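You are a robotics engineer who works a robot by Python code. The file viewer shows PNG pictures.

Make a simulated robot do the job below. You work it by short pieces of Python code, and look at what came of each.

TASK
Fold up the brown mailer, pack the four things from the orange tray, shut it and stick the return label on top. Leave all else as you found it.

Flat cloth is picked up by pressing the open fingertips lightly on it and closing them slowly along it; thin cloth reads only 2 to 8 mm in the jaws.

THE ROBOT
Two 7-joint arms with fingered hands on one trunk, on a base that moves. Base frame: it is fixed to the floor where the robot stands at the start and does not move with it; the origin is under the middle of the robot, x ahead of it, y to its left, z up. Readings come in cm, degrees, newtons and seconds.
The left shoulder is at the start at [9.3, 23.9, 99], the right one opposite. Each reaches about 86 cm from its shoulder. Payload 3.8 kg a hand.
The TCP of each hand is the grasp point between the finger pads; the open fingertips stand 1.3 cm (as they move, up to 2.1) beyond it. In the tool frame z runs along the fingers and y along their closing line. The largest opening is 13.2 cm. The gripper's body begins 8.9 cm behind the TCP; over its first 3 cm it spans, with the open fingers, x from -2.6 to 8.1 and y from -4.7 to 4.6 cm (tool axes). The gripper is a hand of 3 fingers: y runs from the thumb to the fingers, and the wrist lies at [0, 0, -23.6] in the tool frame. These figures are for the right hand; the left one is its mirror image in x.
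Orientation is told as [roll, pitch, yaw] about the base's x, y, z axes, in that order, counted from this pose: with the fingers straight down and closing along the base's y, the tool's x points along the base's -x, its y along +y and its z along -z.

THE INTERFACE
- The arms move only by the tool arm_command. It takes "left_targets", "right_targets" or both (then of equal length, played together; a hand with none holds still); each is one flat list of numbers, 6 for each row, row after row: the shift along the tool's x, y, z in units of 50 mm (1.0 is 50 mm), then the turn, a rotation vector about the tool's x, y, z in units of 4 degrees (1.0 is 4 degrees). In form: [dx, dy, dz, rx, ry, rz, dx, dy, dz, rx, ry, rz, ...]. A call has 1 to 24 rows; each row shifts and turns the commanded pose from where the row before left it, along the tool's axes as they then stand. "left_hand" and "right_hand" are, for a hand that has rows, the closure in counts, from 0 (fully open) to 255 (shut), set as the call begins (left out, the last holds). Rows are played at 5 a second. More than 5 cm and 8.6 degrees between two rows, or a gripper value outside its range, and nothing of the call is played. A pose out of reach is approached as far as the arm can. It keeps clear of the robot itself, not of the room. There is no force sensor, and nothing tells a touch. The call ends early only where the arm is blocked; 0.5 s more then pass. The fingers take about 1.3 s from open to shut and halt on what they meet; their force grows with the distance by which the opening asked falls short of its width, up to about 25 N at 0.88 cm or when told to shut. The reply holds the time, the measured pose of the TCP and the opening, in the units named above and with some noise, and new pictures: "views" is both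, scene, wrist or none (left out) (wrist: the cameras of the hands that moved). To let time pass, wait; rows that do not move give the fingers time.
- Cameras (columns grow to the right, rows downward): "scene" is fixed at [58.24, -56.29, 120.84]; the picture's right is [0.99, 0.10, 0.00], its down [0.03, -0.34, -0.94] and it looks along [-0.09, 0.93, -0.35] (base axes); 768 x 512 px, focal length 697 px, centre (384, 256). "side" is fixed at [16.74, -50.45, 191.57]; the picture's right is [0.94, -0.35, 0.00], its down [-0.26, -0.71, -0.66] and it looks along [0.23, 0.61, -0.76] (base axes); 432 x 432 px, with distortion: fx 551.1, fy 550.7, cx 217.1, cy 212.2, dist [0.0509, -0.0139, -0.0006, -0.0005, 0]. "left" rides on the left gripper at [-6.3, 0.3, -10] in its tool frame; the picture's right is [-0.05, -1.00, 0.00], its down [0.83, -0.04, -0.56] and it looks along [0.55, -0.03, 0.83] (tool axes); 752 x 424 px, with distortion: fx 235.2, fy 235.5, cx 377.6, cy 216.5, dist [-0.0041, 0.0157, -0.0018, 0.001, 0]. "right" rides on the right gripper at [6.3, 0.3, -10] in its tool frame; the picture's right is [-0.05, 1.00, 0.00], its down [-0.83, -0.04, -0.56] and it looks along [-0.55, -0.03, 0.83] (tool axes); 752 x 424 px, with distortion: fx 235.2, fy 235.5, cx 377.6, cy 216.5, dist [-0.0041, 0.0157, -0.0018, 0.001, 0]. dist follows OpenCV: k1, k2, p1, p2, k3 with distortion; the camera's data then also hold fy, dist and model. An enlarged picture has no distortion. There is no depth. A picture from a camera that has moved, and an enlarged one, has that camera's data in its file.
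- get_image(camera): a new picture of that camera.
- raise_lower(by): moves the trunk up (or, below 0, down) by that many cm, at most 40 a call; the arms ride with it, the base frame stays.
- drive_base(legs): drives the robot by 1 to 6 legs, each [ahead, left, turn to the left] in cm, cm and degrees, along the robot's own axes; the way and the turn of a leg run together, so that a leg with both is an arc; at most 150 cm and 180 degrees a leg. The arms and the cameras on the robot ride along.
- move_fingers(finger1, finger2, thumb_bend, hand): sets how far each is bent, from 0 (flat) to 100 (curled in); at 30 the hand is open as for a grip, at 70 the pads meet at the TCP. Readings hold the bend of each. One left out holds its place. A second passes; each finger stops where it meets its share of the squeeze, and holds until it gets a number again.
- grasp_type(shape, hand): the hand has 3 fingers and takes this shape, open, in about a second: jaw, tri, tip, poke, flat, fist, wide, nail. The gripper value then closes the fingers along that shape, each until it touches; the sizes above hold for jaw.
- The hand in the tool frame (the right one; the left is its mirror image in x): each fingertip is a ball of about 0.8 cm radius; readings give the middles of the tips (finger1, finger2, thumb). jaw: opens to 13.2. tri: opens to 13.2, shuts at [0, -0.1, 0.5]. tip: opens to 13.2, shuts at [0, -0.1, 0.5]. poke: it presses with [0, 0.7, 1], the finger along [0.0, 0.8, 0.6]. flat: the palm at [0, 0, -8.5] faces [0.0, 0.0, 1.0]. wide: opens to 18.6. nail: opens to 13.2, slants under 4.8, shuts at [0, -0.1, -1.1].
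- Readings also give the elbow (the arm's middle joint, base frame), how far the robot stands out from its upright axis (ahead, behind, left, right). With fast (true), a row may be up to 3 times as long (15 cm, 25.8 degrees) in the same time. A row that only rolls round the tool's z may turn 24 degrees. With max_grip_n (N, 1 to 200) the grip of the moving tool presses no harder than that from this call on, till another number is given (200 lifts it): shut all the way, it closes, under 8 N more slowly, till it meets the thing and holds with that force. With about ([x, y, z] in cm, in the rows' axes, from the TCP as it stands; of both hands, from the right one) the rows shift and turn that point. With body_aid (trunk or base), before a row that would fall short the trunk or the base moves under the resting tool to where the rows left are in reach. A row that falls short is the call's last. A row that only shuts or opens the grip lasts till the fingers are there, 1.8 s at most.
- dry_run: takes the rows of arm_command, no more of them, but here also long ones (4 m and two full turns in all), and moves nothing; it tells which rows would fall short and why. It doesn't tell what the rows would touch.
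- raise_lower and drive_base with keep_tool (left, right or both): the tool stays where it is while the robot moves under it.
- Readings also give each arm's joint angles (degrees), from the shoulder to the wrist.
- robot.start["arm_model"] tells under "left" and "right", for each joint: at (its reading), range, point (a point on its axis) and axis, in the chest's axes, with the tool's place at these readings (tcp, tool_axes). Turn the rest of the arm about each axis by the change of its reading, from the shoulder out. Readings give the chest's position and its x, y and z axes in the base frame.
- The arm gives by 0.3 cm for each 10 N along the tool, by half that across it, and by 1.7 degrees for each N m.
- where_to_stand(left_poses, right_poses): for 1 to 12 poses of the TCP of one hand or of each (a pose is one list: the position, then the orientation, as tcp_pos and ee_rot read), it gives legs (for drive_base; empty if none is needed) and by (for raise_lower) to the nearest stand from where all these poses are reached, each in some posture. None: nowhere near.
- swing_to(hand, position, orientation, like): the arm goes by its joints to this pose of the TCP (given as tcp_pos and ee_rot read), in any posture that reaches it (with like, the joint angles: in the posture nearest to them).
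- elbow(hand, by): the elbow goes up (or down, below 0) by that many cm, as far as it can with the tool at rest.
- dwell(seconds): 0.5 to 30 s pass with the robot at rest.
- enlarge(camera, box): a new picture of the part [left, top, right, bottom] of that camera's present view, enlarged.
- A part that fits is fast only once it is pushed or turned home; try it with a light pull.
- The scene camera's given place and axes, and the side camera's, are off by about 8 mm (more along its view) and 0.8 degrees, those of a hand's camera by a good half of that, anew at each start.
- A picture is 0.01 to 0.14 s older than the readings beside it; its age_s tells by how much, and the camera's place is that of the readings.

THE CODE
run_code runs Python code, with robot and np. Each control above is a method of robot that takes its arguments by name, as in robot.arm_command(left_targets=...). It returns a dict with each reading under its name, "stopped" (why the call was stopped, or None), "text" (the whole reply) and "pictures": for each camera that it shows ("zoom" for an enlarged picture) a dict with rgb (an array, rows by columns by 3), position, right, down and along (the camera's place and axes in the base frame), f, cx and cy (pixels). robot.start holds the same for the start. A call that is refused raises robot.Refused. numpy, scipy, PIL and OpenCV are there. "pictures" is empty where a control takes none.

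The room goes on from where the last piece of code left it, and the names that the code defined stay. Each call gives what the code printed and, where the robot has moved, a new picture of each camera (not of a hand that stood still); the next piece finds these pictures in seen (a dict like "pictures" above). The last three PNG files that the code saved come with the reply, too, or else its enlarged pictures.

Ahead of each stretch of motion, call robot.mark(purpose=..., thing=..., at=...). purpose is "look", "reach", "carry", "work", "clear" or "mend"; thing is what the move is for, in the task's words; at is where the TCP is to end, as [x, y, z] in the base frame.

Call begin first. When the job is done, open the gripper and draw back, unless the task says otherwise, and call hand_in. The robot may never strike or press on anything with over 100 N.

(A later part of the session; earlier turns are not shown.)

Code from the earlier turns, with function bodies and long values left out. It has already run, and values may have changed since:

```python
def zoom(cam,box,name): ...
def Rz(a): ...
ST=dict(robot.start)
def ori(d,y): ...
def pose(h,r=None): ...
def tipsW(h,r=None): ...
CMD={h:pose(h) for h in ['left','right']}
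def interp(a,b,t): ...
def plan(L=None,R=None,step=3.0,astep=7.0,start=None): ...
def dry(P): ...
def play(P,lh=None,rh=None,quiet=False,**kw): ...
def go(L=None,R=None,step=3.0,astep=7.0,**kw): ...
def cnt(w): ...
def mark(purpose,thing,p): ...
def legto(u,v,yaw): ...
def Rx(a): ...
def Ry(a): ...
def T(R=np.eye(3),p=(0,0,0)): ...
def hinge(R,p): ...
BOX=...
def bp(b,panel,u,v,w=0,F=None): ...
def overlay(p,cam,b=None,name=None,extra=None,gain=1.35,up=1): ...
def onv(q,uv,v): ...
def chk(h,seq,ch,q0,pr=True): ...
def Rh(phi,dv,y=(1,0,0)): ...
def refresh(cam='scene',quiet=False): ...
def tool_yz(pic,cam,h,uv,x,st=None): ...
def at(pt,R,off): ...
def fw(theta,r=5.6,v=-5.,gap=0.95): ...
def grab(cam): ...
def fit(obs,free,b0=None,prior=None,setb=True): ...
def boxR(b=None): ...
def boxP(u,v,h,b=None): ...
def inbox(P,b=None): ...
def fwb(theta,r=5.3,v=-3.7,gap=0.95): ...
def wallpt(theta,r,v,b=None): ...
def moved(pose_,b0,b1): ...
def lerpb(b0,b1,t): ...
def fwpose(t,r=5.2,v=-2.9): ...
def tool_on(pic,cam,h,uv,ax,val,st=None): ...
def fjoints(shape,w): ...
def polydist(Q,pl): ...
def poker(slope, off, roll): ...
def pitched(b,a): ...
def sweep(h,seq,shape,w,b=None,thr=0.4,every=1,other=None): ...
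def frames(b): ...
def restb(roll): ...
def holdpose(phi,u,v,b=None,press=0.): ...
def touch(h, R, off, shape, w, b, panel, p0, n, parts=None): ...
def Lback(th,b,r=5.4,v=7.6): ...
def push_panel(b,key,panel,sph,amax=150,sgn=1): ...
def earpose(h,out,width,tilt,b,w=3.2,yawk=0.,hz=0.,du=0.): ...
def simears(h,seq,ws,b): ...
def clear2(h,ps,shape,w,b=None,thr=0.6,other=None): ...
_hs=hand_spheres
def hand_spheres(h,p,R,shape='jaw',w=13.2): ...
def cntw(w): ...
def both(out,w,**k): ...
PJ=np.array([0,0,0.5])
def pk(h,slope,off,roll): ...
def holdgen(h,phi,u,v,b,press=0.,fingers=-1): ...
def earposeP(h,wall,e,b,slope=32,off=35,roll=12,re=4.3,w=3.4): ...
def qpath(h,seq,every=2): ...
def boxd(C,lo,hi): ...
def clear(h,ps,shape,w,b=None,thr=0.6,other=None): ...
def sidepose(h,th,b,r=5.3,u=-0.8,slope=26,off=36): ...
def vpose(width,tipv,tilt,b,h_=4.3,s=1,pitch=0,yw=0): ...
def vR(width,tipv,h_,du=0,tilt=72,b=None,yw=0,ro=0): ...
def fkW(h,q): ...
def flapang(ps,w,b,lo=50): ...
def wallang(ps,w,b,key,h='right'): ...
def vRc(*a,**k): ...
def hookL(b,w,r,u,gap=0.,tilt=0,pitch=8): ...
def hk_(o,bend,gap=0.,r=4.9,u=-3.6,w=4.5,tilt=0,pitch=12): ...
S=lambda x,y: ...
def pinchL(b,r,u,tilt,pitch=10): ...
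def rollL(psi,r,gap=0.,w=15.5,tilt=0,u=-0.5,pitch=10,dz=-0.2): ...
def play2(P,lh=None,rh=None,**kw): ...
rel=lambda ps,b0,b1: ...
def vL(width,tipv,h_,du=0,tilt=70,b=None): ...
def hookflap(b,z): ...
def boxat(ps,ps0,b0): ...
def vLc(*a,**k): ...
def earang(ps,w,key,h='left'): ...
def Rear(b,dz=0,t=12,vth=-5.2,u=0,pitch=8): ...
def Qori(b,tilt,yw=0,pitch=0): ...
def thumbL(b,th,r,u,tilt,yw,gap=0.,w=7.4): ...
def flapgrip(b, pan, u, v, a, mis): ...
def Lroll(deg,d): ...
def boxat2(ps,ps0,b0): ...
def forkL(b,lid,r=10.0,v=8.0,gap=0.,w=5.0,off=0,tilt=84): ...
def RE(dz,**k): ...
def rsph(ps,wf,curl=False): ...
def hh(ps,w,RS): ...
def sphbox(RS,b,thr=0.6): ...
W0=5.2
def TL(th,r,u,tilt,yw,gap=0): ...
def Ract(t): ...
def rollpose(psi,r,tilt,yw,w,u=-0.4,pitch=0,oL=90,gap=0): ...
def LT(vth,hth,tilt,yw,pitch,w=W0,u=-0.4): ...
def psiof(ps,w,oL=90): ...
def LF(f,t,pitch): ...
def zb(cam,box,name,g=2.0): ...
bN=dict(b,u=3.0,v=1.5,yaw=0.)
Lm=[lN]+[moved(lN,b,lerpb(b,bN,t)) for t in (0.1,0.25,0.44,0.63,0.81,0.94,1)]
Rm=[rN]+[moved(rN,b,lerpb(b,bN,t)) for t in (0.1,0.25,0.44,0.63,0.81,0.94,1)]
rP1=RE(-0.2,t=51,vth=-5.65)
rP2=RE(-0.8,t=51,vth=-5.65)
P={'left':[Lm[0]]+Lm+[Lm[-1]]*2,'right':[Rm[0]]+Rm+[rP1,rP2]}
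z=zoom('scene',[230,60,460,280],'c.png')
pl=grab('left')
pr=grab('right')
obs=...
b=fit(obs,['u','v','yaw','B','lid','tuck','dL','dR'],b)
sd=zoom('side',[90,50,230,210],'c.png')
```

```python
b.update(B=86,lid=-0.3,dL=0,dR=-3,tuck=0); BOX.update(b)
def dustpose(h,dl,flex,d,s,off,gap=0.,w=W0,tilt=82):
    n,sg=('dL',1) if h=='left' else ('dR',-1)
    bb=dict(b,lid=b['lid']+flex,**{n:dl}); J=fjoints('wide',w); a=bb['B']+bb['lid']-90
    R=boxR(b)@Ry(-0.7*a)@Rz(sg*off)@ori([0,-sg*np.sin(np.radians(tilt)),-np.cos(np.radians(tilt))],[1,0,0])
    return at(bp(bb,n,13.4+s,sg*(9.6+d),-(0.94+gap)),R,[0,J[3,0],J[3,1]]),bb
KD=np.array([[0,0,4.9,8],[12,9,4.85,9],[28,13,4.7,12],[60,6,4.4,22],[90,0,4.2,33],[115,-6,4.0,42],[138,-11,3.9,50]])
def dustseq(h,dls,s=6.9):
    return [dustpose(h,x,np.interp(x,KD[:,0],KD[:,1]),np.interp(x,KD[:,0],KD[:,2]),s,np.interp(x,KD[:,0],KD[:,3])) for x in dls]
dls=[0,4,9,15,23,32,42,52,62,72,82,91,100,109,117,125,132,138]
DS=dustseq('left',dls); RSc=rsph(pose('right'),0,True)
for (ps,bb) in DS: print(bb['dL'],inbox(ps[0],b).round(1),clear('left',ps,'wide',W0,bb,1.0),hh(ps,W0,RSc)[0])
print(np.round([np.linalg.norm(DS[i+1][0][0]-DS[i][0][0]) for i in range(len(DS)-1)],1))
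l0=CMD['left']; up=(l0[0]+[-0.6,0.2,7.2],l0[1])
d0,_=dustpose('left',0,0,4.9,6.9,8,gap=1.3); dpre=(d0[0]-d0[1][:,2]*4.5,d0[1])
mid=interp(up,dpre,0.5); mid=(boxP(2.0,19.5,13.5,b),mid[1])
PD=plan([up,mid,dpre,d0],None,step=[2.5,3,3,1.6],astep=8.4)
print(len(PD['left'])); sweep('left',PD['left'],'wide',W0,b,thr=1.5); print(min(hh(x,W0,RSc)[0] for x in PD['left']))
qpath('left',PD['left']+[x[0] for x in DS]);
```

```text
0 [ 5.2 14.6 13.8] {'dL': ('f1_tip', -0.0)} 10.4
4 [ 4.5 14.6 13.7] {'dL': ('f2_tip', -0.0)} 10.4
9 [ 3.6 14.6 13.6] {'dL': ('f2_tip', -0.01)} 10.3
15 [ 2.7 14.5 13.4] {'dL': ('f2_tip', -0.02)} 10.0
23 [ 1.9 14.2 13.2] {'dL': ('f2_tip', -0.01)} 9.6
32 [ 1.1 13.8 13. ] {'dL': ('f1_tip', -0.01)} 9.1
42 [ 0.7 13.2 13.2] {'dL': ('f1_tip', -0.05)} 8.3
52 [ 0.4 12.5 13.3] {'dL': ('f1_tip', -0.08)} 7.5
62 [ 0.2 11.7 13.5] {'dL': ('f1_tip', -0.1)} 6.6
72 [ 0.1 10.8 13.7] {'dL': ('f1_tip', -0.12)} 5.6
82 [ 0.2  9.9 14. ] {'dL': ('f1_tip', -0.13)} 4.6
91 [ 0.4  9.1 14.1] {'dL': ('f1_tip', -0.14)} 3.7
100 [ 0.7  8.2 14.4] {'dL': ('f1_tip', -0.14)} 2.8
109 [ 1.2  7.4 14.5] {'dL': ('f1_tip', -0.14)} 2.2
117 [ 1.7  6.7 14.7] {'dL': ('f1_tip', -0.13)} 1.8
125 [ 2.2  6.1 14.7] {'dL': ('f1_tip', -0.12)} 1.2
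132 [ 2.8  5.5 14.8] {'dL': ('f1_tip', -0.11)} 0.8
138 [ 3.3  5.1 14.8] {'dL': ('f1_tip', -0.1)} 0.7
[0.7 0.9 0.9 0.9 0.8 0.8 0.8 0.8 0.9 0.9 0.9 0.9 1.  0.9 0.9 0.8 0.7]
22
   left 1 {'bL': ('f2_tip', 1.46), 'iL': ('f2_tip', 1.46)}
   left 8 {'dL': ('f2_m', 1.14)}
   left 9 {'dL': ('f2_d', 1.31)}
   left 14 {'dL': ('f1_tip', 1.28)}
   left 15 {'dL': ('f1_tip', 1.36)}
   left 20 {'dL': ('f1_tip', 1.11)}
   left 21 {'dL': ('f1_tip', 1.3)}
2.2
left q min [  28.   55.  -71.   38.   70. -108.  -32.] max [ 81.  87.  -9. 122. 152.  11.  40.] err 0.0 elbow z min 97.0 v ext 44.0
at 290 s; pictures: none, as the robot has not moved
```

```python
WD=3.8
KD=np.array([[0,0,4.9,16],[12,9,4.85,16],[28,13,4.7,17],[60,6,4.4,23],[90,0,4.2,31],[115,-6,4.0,38],[138,-11,3.9,43]])
def dustseq(h,dls,s=6.9,KD=None):
    KD=globals()['KD'] if KD is None else KD
    return [dustpose(h,x,np.interp(x,KD[:,0],KD[:,1]),np.interp(x,KD[:,0],KD[:,2]),s,np.interp(x,KD[:,0],KD[:,3]),w=WD) for x in dls]
DS=dustseq('left',dls)
print([hh(ps,WD,RSc)[0] for ps,bb in DS][-6:],[clear('left',ps,'wide',WD,bb,1.0) for ps,bb in DS][::4])
d0,_=dustpose('left',0,0,4.9,6.9,16,gap=1.1,w=WD); dpre=(d0[0]+boxR(b)@[-0.8,4.2,0.4],d0[1])
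mid=interp(up,dpre,0.55); mid=(boxP(1.0,19.5,13.2,b),mid[1])
PD=plan([up,mid,dpre,d0],None,step=[2.5,3,3,1.6],astep=8.4)
print(len(PD['left'])); sweep('left',PD['left'],'wide',WD,b,thr=1.3); print(min(hh(x,WD,RSc)[0] for x in PD['left']))
qpath('left',PD['left']+[x[0] for x in DS]); dry(PD)
cL=np.array([-0.1,0.1,-0.3]); cc=lambda x:(x[0]+cL,x[1])
mark('reach','left dust flap',d0[0])
PDc={'left':[cc(x) if i>2 else x for i,x in enumerate(PD['left'])]+[cc(x[0]) for x in DS[:0]]}
r=play2(PDc,lh=cntw(WD)); print(inbox(tipsW('left'),b))
pl=grab('left'); overlay(pl,'left',b,'a.png',up=2)
```

```text
[3.8, 3.3, 2.6, 2.1, 1.7, 1.6] [{'dL': ('f2_tip', -0.02)}, {'dL': ('f2_tip', -0.02)}, {'dL': ('f1_tip', -0.1)}, {'dL': ('f1_tip', -0.15)}, {'dL': ('f1_tip', -0.11)}]
23
   left 0 {'eBL': ('f2_tip', 1.24), 'eFL': ('f1_tip', 1.21), 'iL': ('f2_tip', 0.81)}
   left 1 {'eFL': ('f1_tip', 1.24), 'bL': ('f2_tip', 0.77), 'iL': ('f2_tip', 0.77)}
   left 20 {'dL': ('f1_tip', 1.29)}
   left 21 {'dL': ('f1_tip', 0.86)}
   left 22 {'dL': ('f2_tip', 1.08)}
2.4
left q min [  30.   58.  -52.   54.   70. -100.  -30.] max [ 81.  83. -11. 115. 142.  -6.  46.] err 0.0 elbow z min 98.0 v ext 44.0
every row is in reach
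left fingertips at the last pose, as now bent (base frame): [[47.4, 79.0, 97.0], [47.1, 79.2, 94.7], [41.3, 75.9, 96.2]]
left p [10.44 15.13 95.74] z [ 0.23 -0.96 -0.15] y [ 0.97  0.24 -0.05] w 3.77 q [ 53.  57. -19.  64. 140. -74.   8.] elb [-25.  37.  99.]
right p [ 3.28  3.54 89.98] z [ 0.15  0.75 -0.64] y [-0.    0.65  0.76] w 6.63 q [ 73.  26. -43.  91.  70. -60. -25.] elb [-15. -39.  97.]
 err left [ 0.05 -0.19  0.21] 0.3
[[ 9.73 14.21 14.53]
 [ 9.54 14.62 12.13]
 [ 4.36 13.   13.61]]
at 295 s; pictures: scene, left, side, a.png
```

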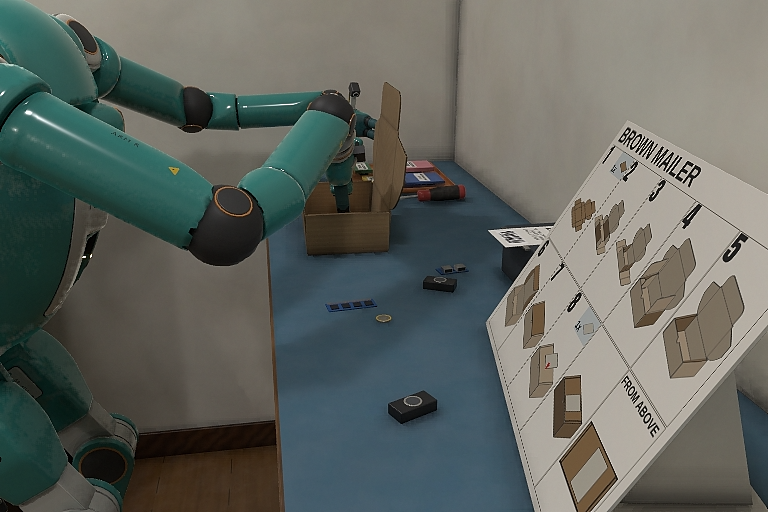

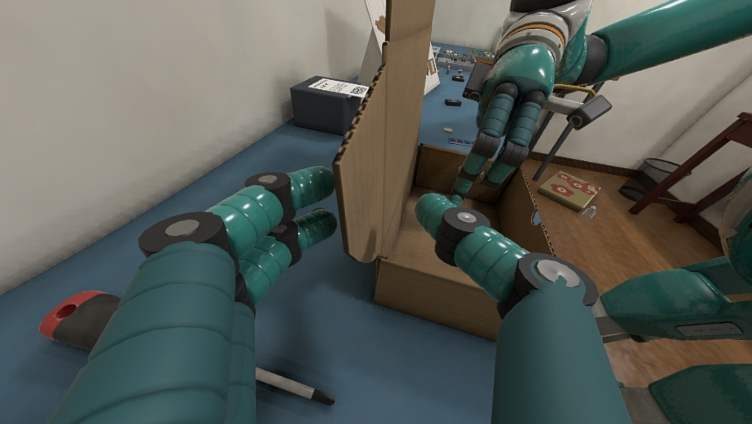

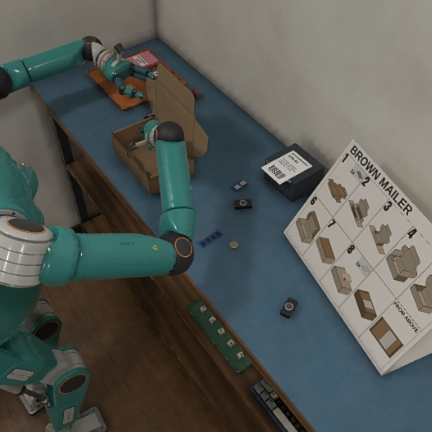

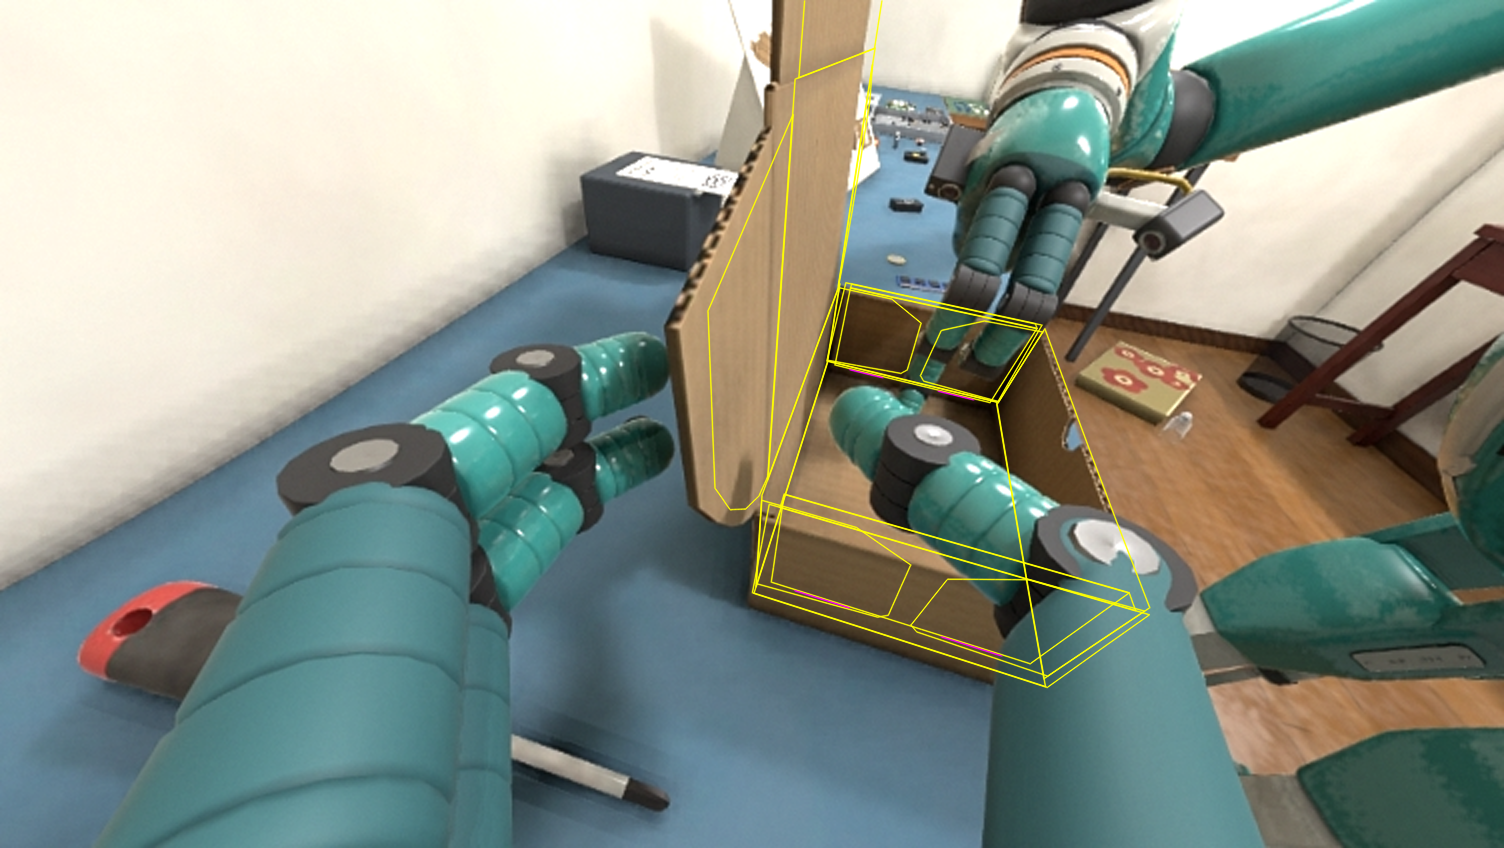

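```python
b.update(v=1.5,lid=-2.8,dL=-2); BOX.update(b)
DS=dustseq('left',dls)
mark('work','left dust flap',DS[-1][0][0])
r=play2({'left':[cc(x[0]) for x in DS[:9]]}); print(inbox(tipsW('left'),b))
bb=DS[8][1]; pl=grab('left'); overlay(pl,'left',bb,'a.png',up=2); z=zoom('scene',[230,60,460,280],'b.png'); overlay(z,'scene',bb,'b.png')
```

```text
left p [ 4.63 13.49 95.95] z [ 0.36 -0.92 -0.14] y [ 0.93  0.36 -0.01] w 3.79 q [ 33.  63. -10.  92. 140. -54.  12.] elb [-33.  41.  99.]
right p [ 3.26  3.55 89.98] z [ 0.14  0.75 -0.64] y [-0.    0.65  0.76] w 6.64 q [ 73.  26. -43.  91.  70. -60. -24.] elb [-15. -39.  97.]
 err left [0.12 0.03 0.28] 0.3
[[ 3.93 12.42 14.85]
 [ 4.04 12.86 12.46]
 [-1.19 10.52 13.72]]
at 297 s; pictures: scene, left, side, a.png, b.png
```

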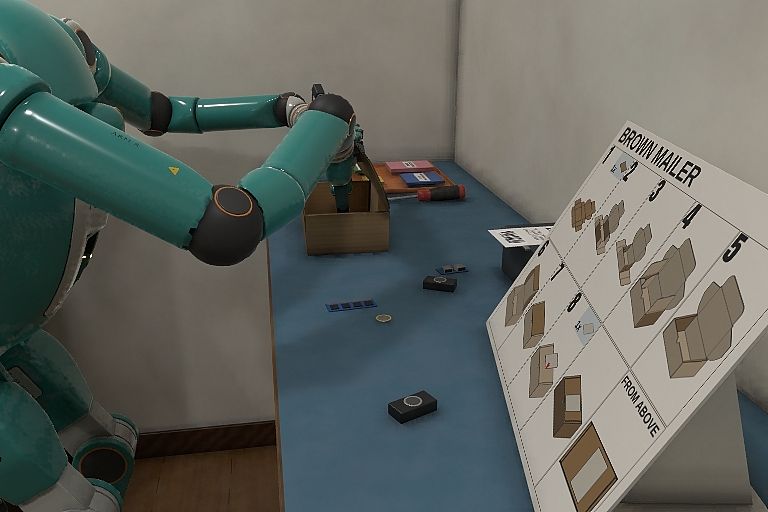

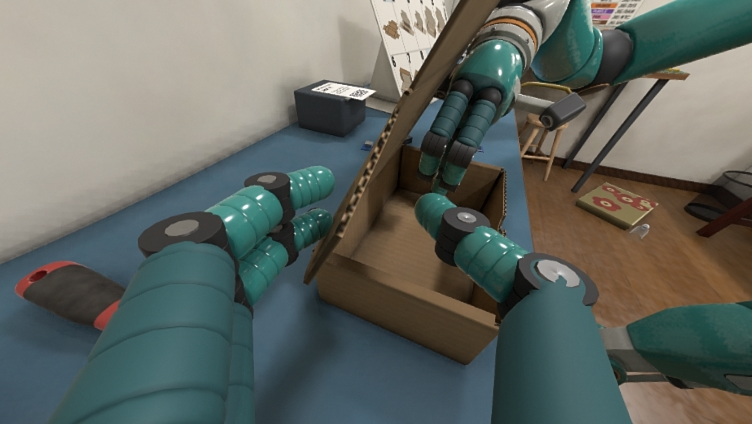

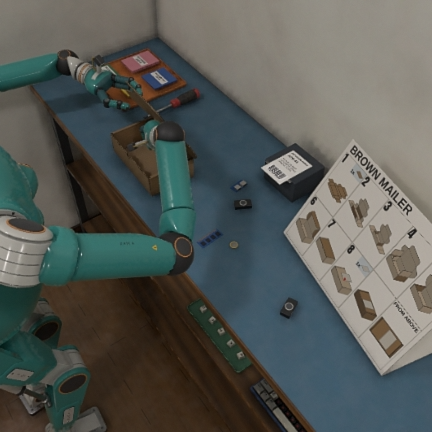

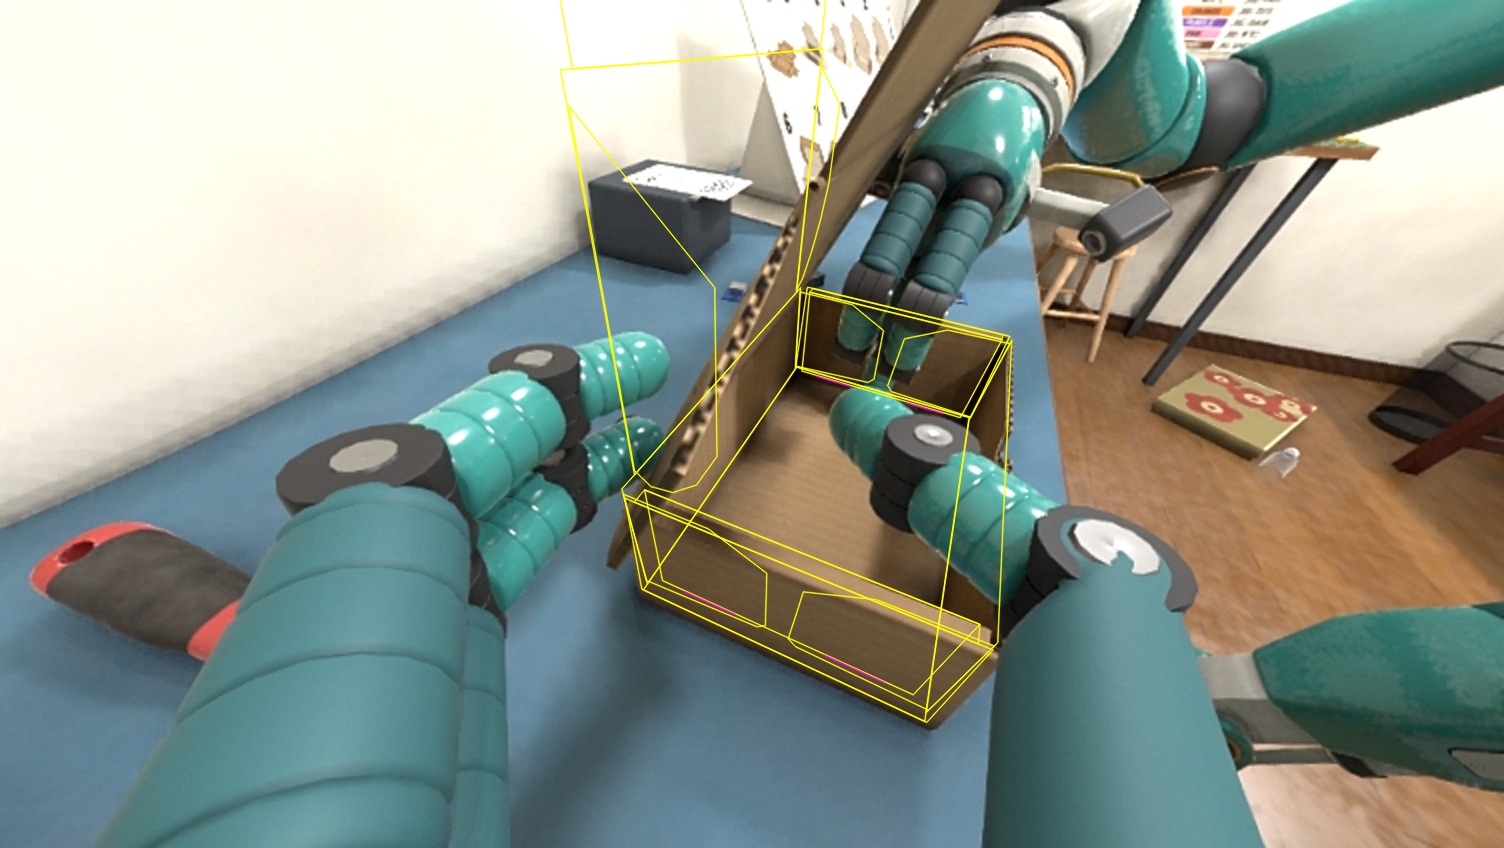

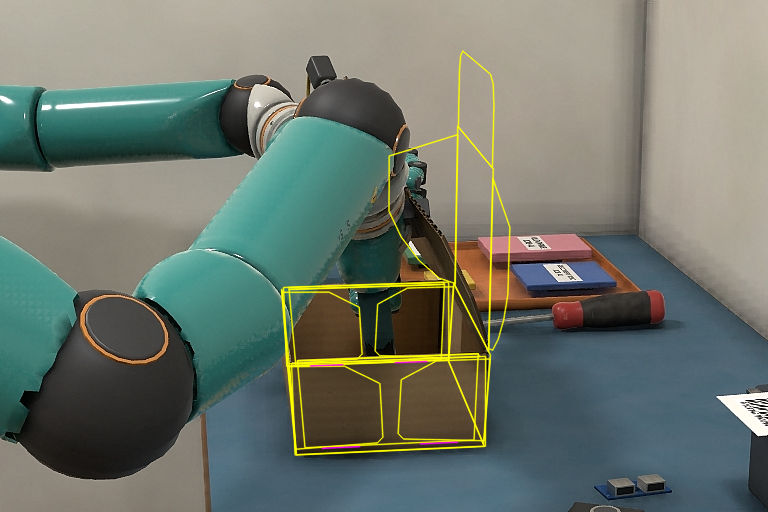

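```python
obs=[(pl,'left','dL',(23.55,15.5,0),S(682,478)),(pl,'left','dL',(19.05,15.5,0),S(613,566)),(pl,'left','dL',(25.7,9.6,0),S(797,217)),(pl,'left','lid',(26.35,9.65,0),S(818,183)),(z,'scene','dR',(23.55,-15.5,0),(412,192)),
(pl,'left','base',(-6.78,10.95,-0.1),S(930,727)),(pl,'left','base',(6.78,10.95,-0.1),S(642,600)),(pl,'left','oR',(6.78,-17.55,0),S(797,293)),(pl,'left','oR',(-6.78,-17.55,0),S(1011,342)),(z,'scene','base',(-6.78,-10.95,-0.1),(296,454)),(z,'scene','base',(6.78,-10.95,-0.1),(485,446))]
bc=fit(obs,['u','v','yaw','lid','dL'],dict(b,lid=30,dL=12),setb=False)
overlay(pl,'left',bc,'a.png',up=2)
C,r_,N=_hs('right',*pose('right'),'wide',18.5); print(sphbox((C,r_,N),bc,1.5)); print(sphbox(rsph(pose('right'),0,True),bc,1.5))
sd=zoom('side',[90,50,230,210],'c.png'); overlay(sd,'side',bc,'c.png',up=2)
```

```text
{'u': np.float64(2.75), 'v': np.float64(1.96), 'yaw': np.float64(-1.97), 'lid': np.float64(29.94), 'dL': np.float64(14.8)} res cm [0.17 0.23 0.09 0.22 3.5  0.5  0.14 0.78 0.19 0.36 0.31]
{'base': ('th_tip', -0.01), 'lid': ('blk', -1.01), 'tuck': ('wrist', -0.28), 'dR': ('blk', -0.34), 'bR': ('th_m', 1.32), 'iR': ('th_m', 1.27)}
{'base': ('th_tip', -0.01), 'lid': ('wrist', -0.26), 'tuck': ('wrist', -0.28), 'dR': ('wrist', 0.02), 'bR': ('th_m', 1.32), 'iR': ('th_m', 1.27)}
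at 297 s; pictures: a.png, c.png
```

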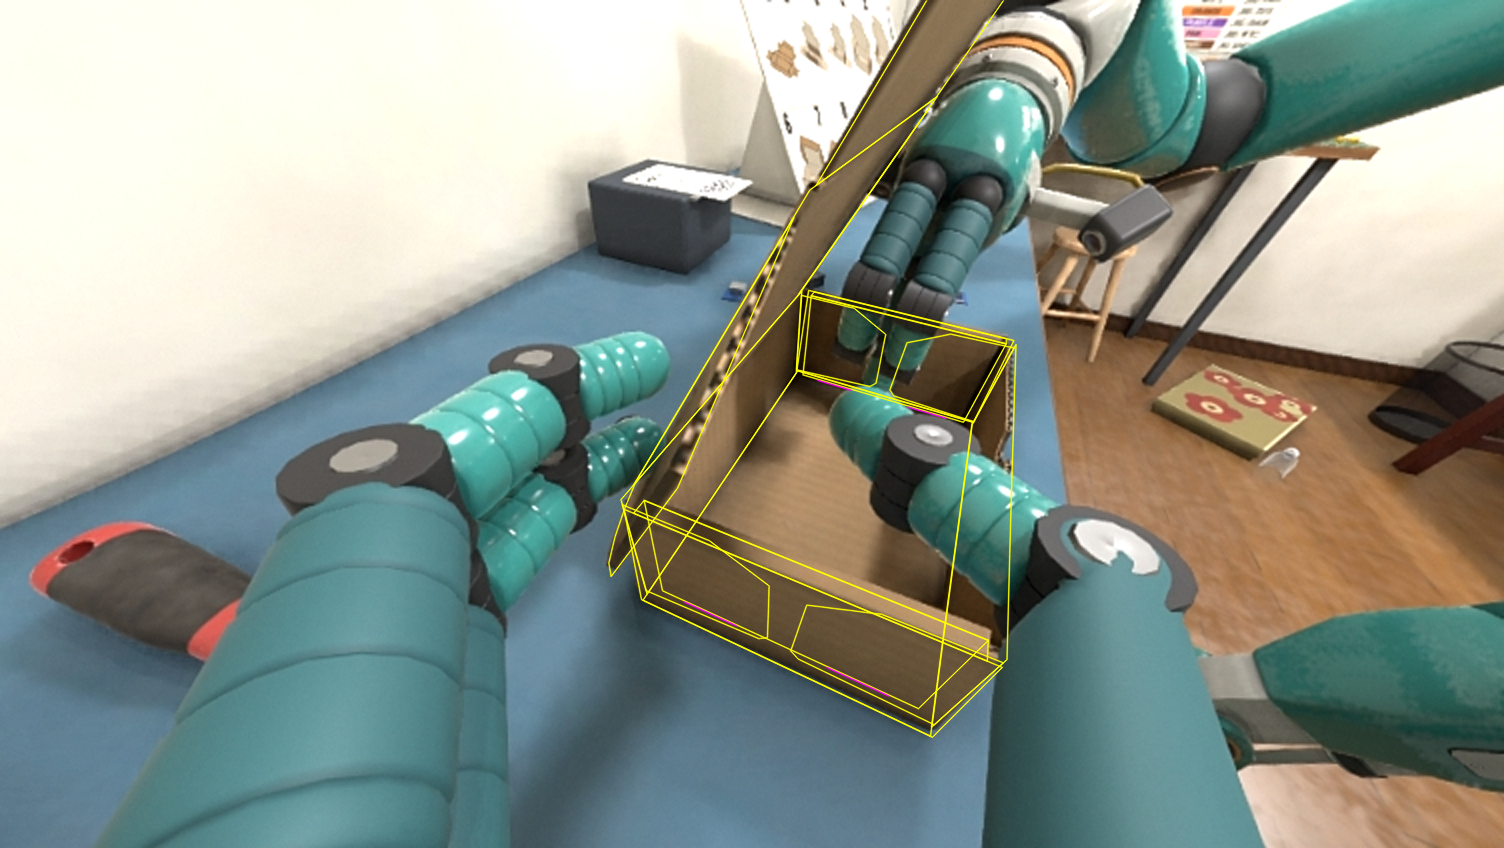

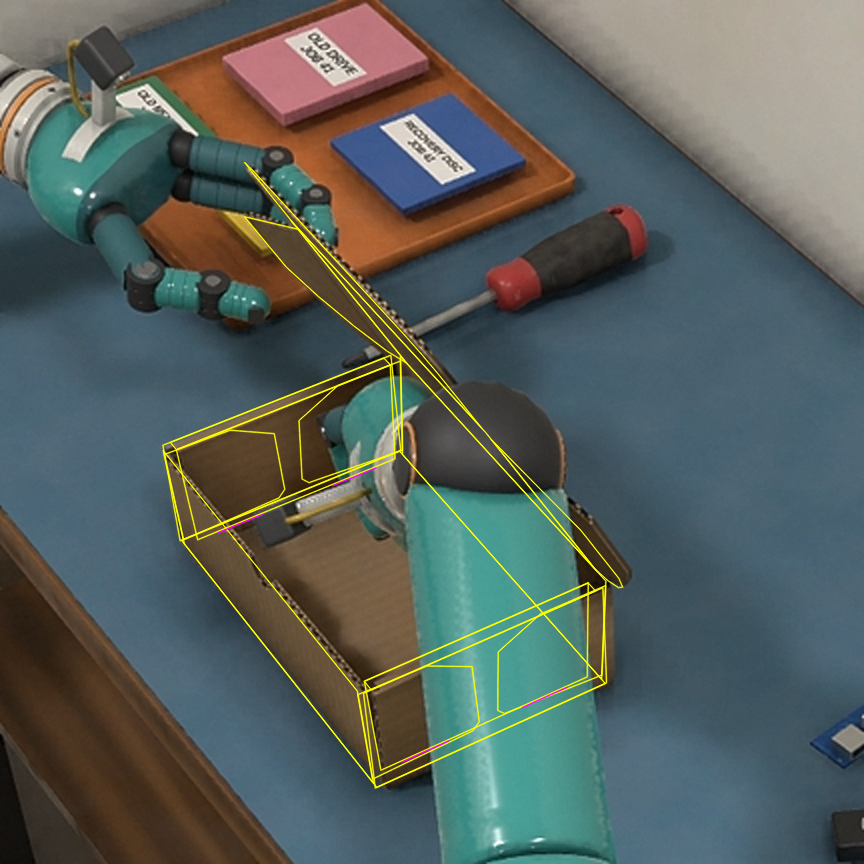

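```python
def dustpinch(h,dl,lid,off,d=4.3,s=7.4,tilt=85):
    n,sg=('dL',1) if h=='left' else ('dR',-1)
    bb=dict(b,lid=lid,**{n:dl}); a=bb['B']+bb['lid']-90
    R=boxR(b)@Ry(-a)@Rz(sg*off)@ori([0,-sg*np.sin(np.radians(tilt)),-np.cos(np.radians(tilt))],[1,0,0])
    return at(bp(bb,n,13.4+s,sg*(9.6+d),0),R,PJ),bb
g0,bb=dustpinch('left',10,12,24)
P=plan([cc(g0)],None,step=1.0,astep=4); print(len(P['left']),inbox(g0[0],b))
KF=np.array([[10,12,24],[16,10,37],[24,8,46],[45,5,64],[72,4,74]])
FS=[dustpinch('left',x,np.interp(x,KF[:,0],KF[:,1]),np.interp(x,KF[:,0],KF[:,2])) for x in (12,14.5,18,23,28,34,40,47,54,62,72)]
for ps,bb in FS: print(bb['dL'],inbox(ps[0],b).round(1),clear('left',ps,'wide',0.3,bb,0.8),hh(ps,0.3,RSc)[0])
qpath('left',[x[0] for x in FS])
mark('mend','left dust flap',g0[0])
r=play2(P,lh=cntw(1.3),quiet=True); print(ST['left_width'])
pl=grab('left'); overlay(pl,'left',dict(b,lid=12,dL=10),'a.png',up=2)
```

```text
5 [ 5.19 14.29 13.92]
12 [ 5.1 14.2 13.9] {'dL': ('f2_tip', -0.07)} 10.7
14.5 [ 5.  14.2 13.9] {'dL': ('f2_tip', -0.09)} 10.4
18 [ 4.8 14.1 13.9] {'dL': ('f2_tip', -0.1)} 10.0
23 [ 4.6 13.9 14. ] {'dL': ('f2_tip', -0.11)} 9.6
28 [ 4.3 13.7 14. ] {'dL': ('f2_tip', -0.1)} 9.2
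34 [ 4.  13.5 14. ] {'dL': ('f2_tip', -0.1)} 8.7
40 [ 3.8 13.1 14. ] {'dL': ('f2_tip', -0.09)} 8.1
47 [ 3.5 12.7 14.1] {'dL': ('f2_tip', -0.08)} 7.3
54 [ 3.1 12.3 14.1] {'dL': ('f2_tip', -0.05)} 6.6
62 [ 2.9 11.8 14.1] {'dL': ('f2_tip', -0.02)} 5.9
72 [ 2.6 11.1 14.1] {'dL': ('f2_tip', 0.0)} 4.9
left q min [ 23.  56. -33.  83. 136. -55.   1.] max [ 35.  75.  -6. 130. 155.  39.  14.] err 0.0 elbow z min 95.0 v ext 44.0
1.01
at 299 s; pictures: scene, left, side, a.png
```

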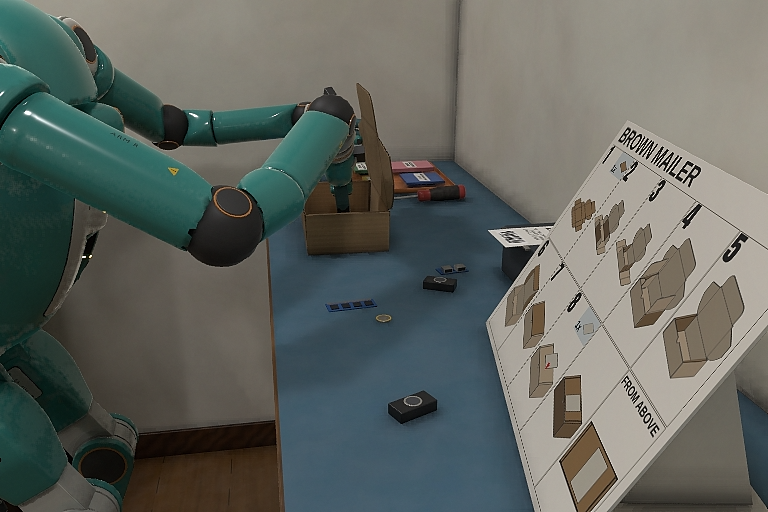

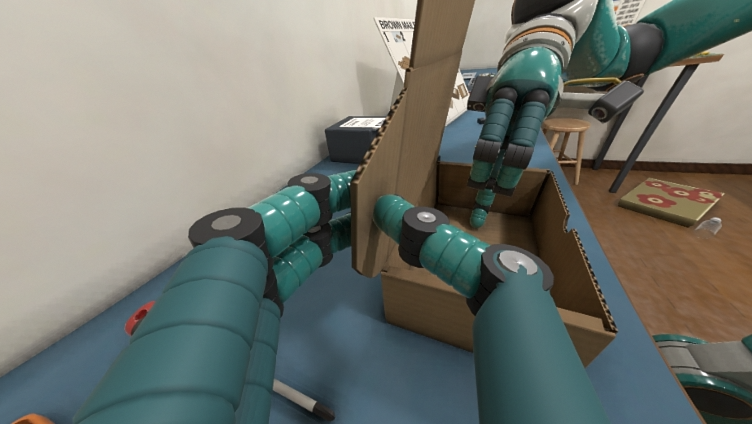

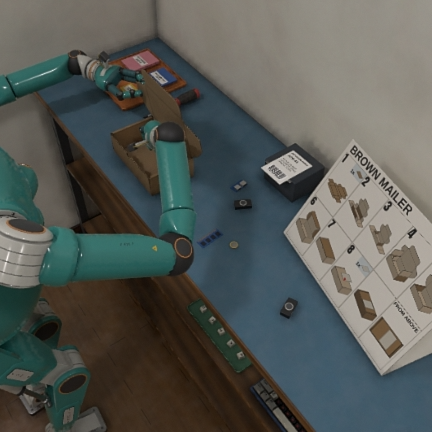

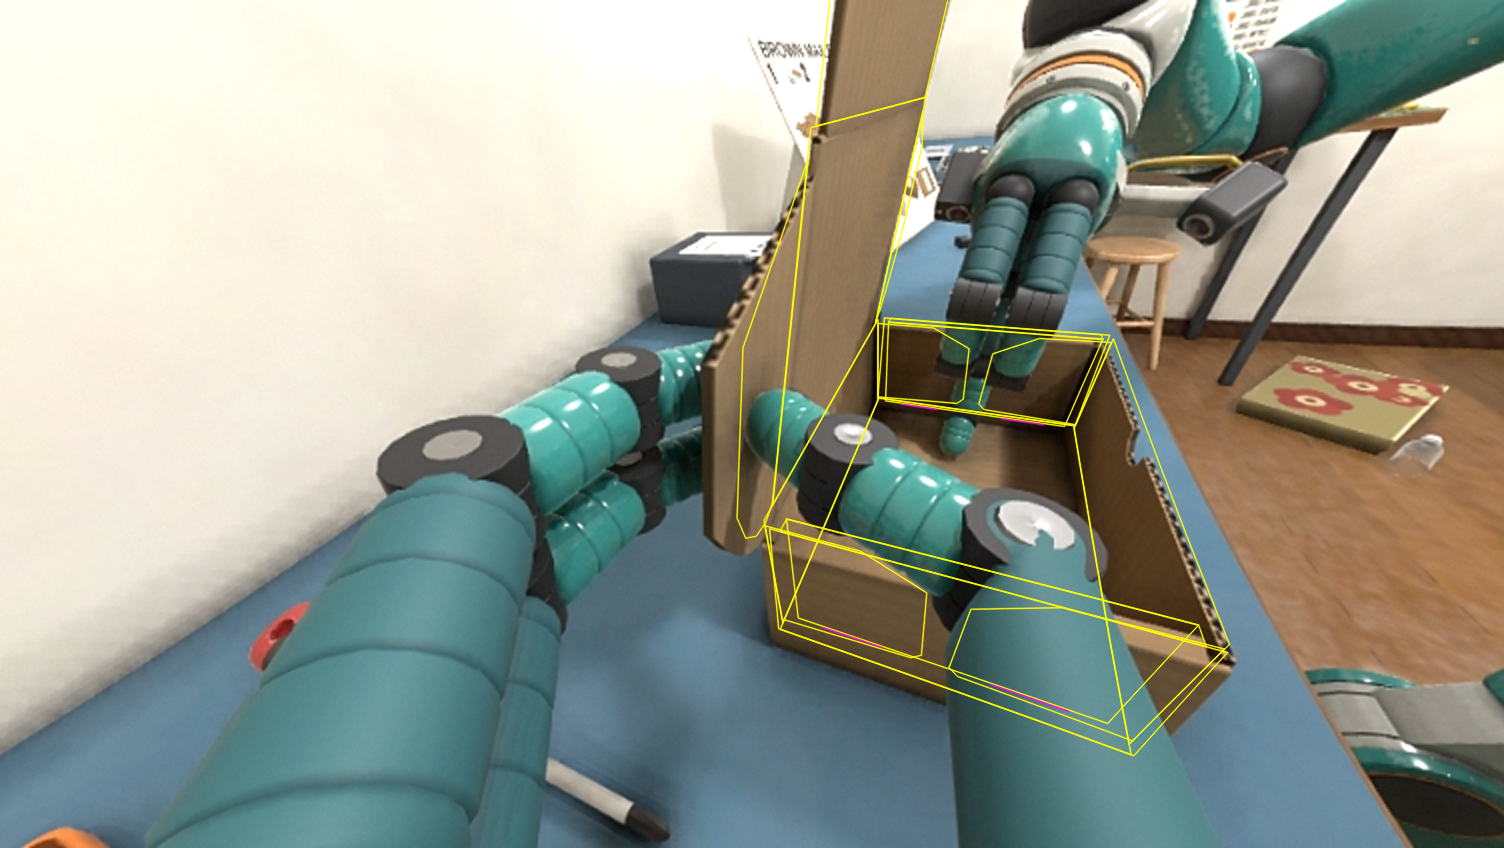

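```python
r=play2({'left':[CMD['left']]},lh=255,quiet=True); print(ST['left_width'],ST['left_fingertips'])
b.update(v=1.75); BOX.update(b)
FS=[dustpinch('left',x,np.interp(x,KF[:,0],KF[:,1]),np.interp(x,KF[:,0],KF[:,2]),d=4.05) for x in (12,14.5,18,23,28,34,40,47,54,62,72)]
mark('work','left dust flap',FS[-1][0][0])
r=play2({'left':[cc(x[0]) for x in FS]}); print(ST['left_width'],inbox(tipsW('left'),b))
bb=FS[-1][1]; pl=grab('left'); overlay(pl,'left',bb,'a.png',up=2); sd=zoom('side',[90,50,230,210],'c.png'); overlay(sd,'side',bb,'c.png',up=2)
```

```text
0.76 [[-1.2, 0.76, 0.27], [1.21, 0.91, 0.42], [-0.02, -0.63, 0.05]]
left p [ 6.16 12.84 96.15] z [ 0.95 -0.3  -0.09] y [0.31 0.95 0.  ] w 0.75 q [ 37.  78. -41. 130. 151.  41.   9.] elb [-33.  44. 105.]
right p [ 3.37  3.52 89.99] z [ 0.14  0.75 -0.64] y [-0.01  0.65  0.76] w 6.65 q [ 73.  26. -43.  91.  70. -61. -25.] elb [-15. -39.  97.]
 err left [0.03 0.11 0.12] 0.3
0.75 [[ 3.38 11.9  15.12]
 [ 3.39 12.12 12.72]
 [ 2.66 10.83 13.94]]
at 303 s; pictures: scene, left, side, a.png, c.png
```

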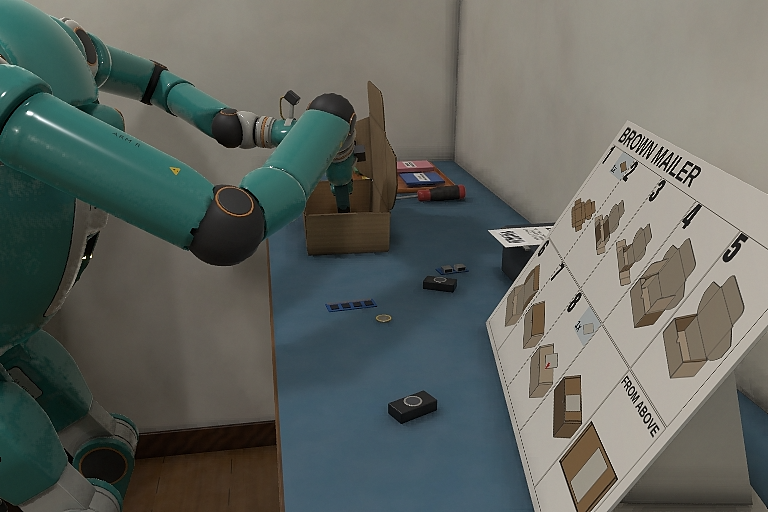

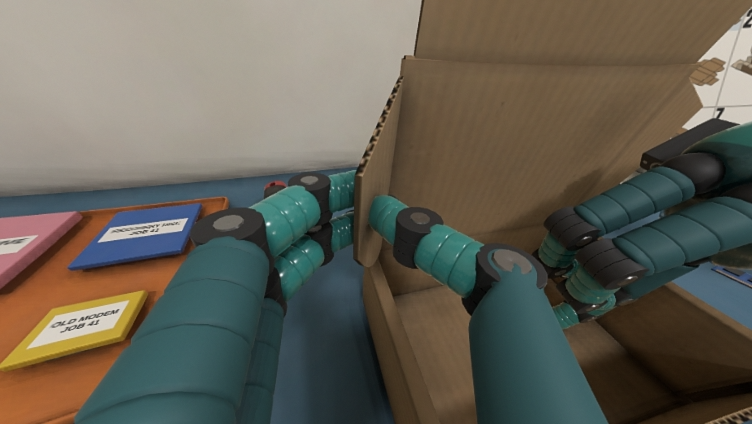

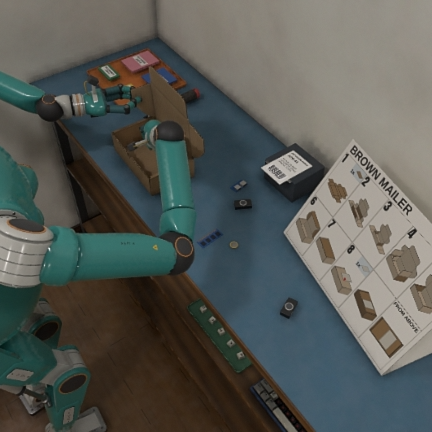

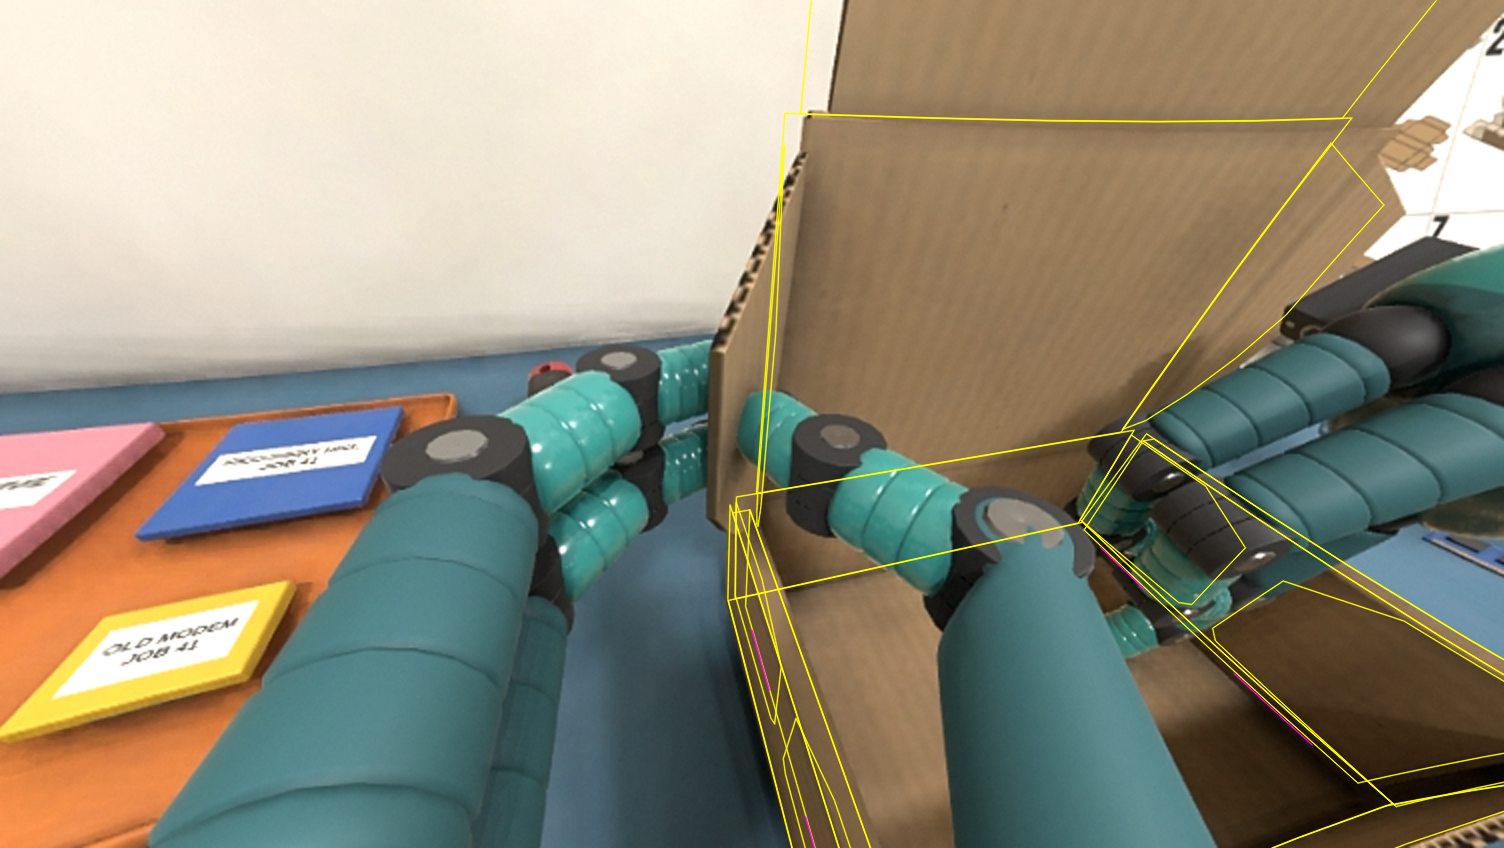

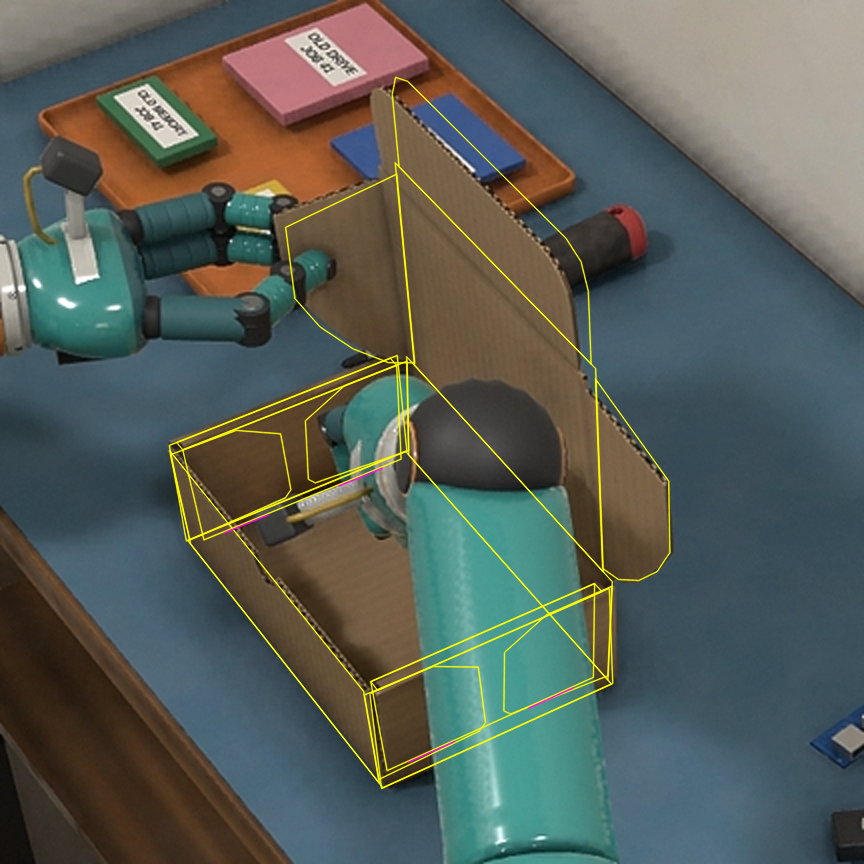

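```python
b.update(v=1.4); BOX.update(b); RSc=rsph(pose('right'),0,True)
print(inbox(CMD['left'][0]-cL,b), inbox(dustpinch('left',64,6,74,d=4.2)[0][0],b))
F2=[dustpinch('left',x,l,o,d=4.2) for x,l,o in ((72,5,80),(80,4,86),(88,2,91),(96,0,96))]
for ps,bb in F2: print(bb['dL'],inbox(ps[0],b).round(1),clear('left',ps,'wide',0.3,bb,0.8),hh(ps,0.3,RSc))
b['lid']=0.
W2=2.0
G2=[dustpose('left',x,l,d,7.4,o,w=W2,tilt=85) for x,l,d,o in ((94,0,4.2,90),(98,-1,4.15,82),(104,-3,4.1,74),(112,-5,4.05,67),(120,-8,4.0,61),(127,-10,3.95,56),(133,-12,3.9,52),(139,-14,3.85,49))]
for ps,bb in G2:
    C,r_,N=hand_spheres('left',*ps,'wide',W2); m=np.array([n.startswith('th') for n in N])
    print(bb['dL'],inbox(ps[0],b).round(1),clear('left',ps,'wide',W2,bb,0.8),sphbox((C[m],r_[m],list(np.array(N)[m])),bb,1.5),hh(ps,W2,RSc))
qpath('left',[x[0] for x in F2+G2],1);
```

```text
[ 2.82 11.34 14.13] [ 2.66 11.58 13.97]
72 [ 2.6 11.  14. ] {'dL': ('f2_tip', -0.02)} (4.2, 'th_m', 'f1_m')
80 [ 2.5 10.4 14.1] {'dL': ('f2_tip', -0.01)} (3.2, 'th_m', 'f1_m')
88 [ 2.7  9.7 14.3] {'dL': ('f2_tip', 0.0)} (2.4, 'th_m', 'f1_m')
96 [ 3.   9.1 14.4] {'dL': ('f1_tip', 0.01)} (1.9, 'th_m', 'f1_m')
94 [ 2.9  8.4 14.4] {'dL': ('f1_tip', -0.01)} {} (1.4, 'th_m', 'f1_m')
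98 [ 2.8  8.2 14.5] {'dL': ('f1_tip', -0.02)} {} (1.8, 'th_m', 'f1_m')
104 [ 2.9  7.9 14.7] {'dL': ('f1_tip', -0.04)} {'dL': (np.str_('th_tip'), 1.24)} (2.3, 'th_m', 'f1_m')
112 [ 3.1  7.5 14.8] {'dL': ('f1_tip', -0.05)} {'dL': (np.str_('th_tip'), 0.81)} (2.3, 'th_d', 'f2_m')
120 [ 3.5  7.1 15. ] {'dL': ('f1_tip', -0.05)} {'dL': (np.str_('th_tip'), 0.56)} (2.3, 'th_d', 'f2_m')
127 [ 3.9  6.8 15.1] {'dL': ('f1_tip', -0.05)} {'dL': (np.str_('th_tip'), 0.53)} (2.4, 'th_d', 'f2_m')
133 [ 4.3  6.5 15.1] {'dL': ('f1_tip', -0.03)} {'dL': (np.str_('th_tip'), 0.65)} (2.5, 'th_d', 'f2_m')
139 [ 4.8  6.3 15.1] {'dL': ('f1_tip', -0.02)} {'dL': (np.str_('th_tip'), 0.86)} (2.5, 'th_d', 'f2_m')
left q min [ 39.  57. -56. 117. 152.   4. -11.] max [ 60.  85. -43. 135. 164.  81.  16.] err 0.0 elbow z min 97.0 v ext 43.0
at 303 s; pictures: none, as the robot has not moved
```

```python
cL=np.array([-0.05,-0.05,-0.2])
F2=[dustpinch('left',x,l,o,d=4.2) for x,l,o in ((72,5,79),(80,4,84),(88,2,88),(96,0,91))]
G2[0]=dustpose('left',95,0,4.2,7.4,86,w=W2,tilt=85)
dry({'left':[cc(x[0]) for x in F2+G2]})
mark('work','left dust flap',G2[-1][0][0])
r=play2({'left':[cc(x[0]) for x in F2]},quiet=True)
r=play2({'left':[cc(x[0]) for x in G2]},lh=cntw(W2)); print(ST['left_width'],inbox(tipsW('left'),b))
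bb=G2[-1][1]; pl=grab('left'); overlay(pl,'left',bb,'a.png',up=2); sd=zoom('side',[90,50,230,210],'c.png'); overlay(sd,'side',bb,'c.png',up=2)
```

```text
every row is in reach
left fingertips at the last pose, as now bent (base frame): [[44.7, 70.5, 98.3], [44.3, 70.5, 95.9], [43.5, 69.5, 97.4]]
left p [ 7.95  7.4  97.21] z [ 0.69 -0.68 -0.25] y [ 0.67  0.73 -0.14] w 1.97 q [ 61.  85. -57. 117. 155.   5.  25.] elb [-29.  43. 112.]
right p [ 3.4   3.48 89.96] z [ 0.14  0.75 -0.64] y [-0.01  0.65  0.76] w 6.69 q [ 73.  26. -43.  91.  70. -60. -25.] elb [-15. -39.  97.]
 err left [-0.06 -0.09  0.09] 0.2
1.97 [[ 6.71  7.21 15.76]
 [ 5.81  7.18 13.52]
 [ 3.73  4.48 15.18]]
at 306 s; pictures: scene, left, side, a.png, c.png
```

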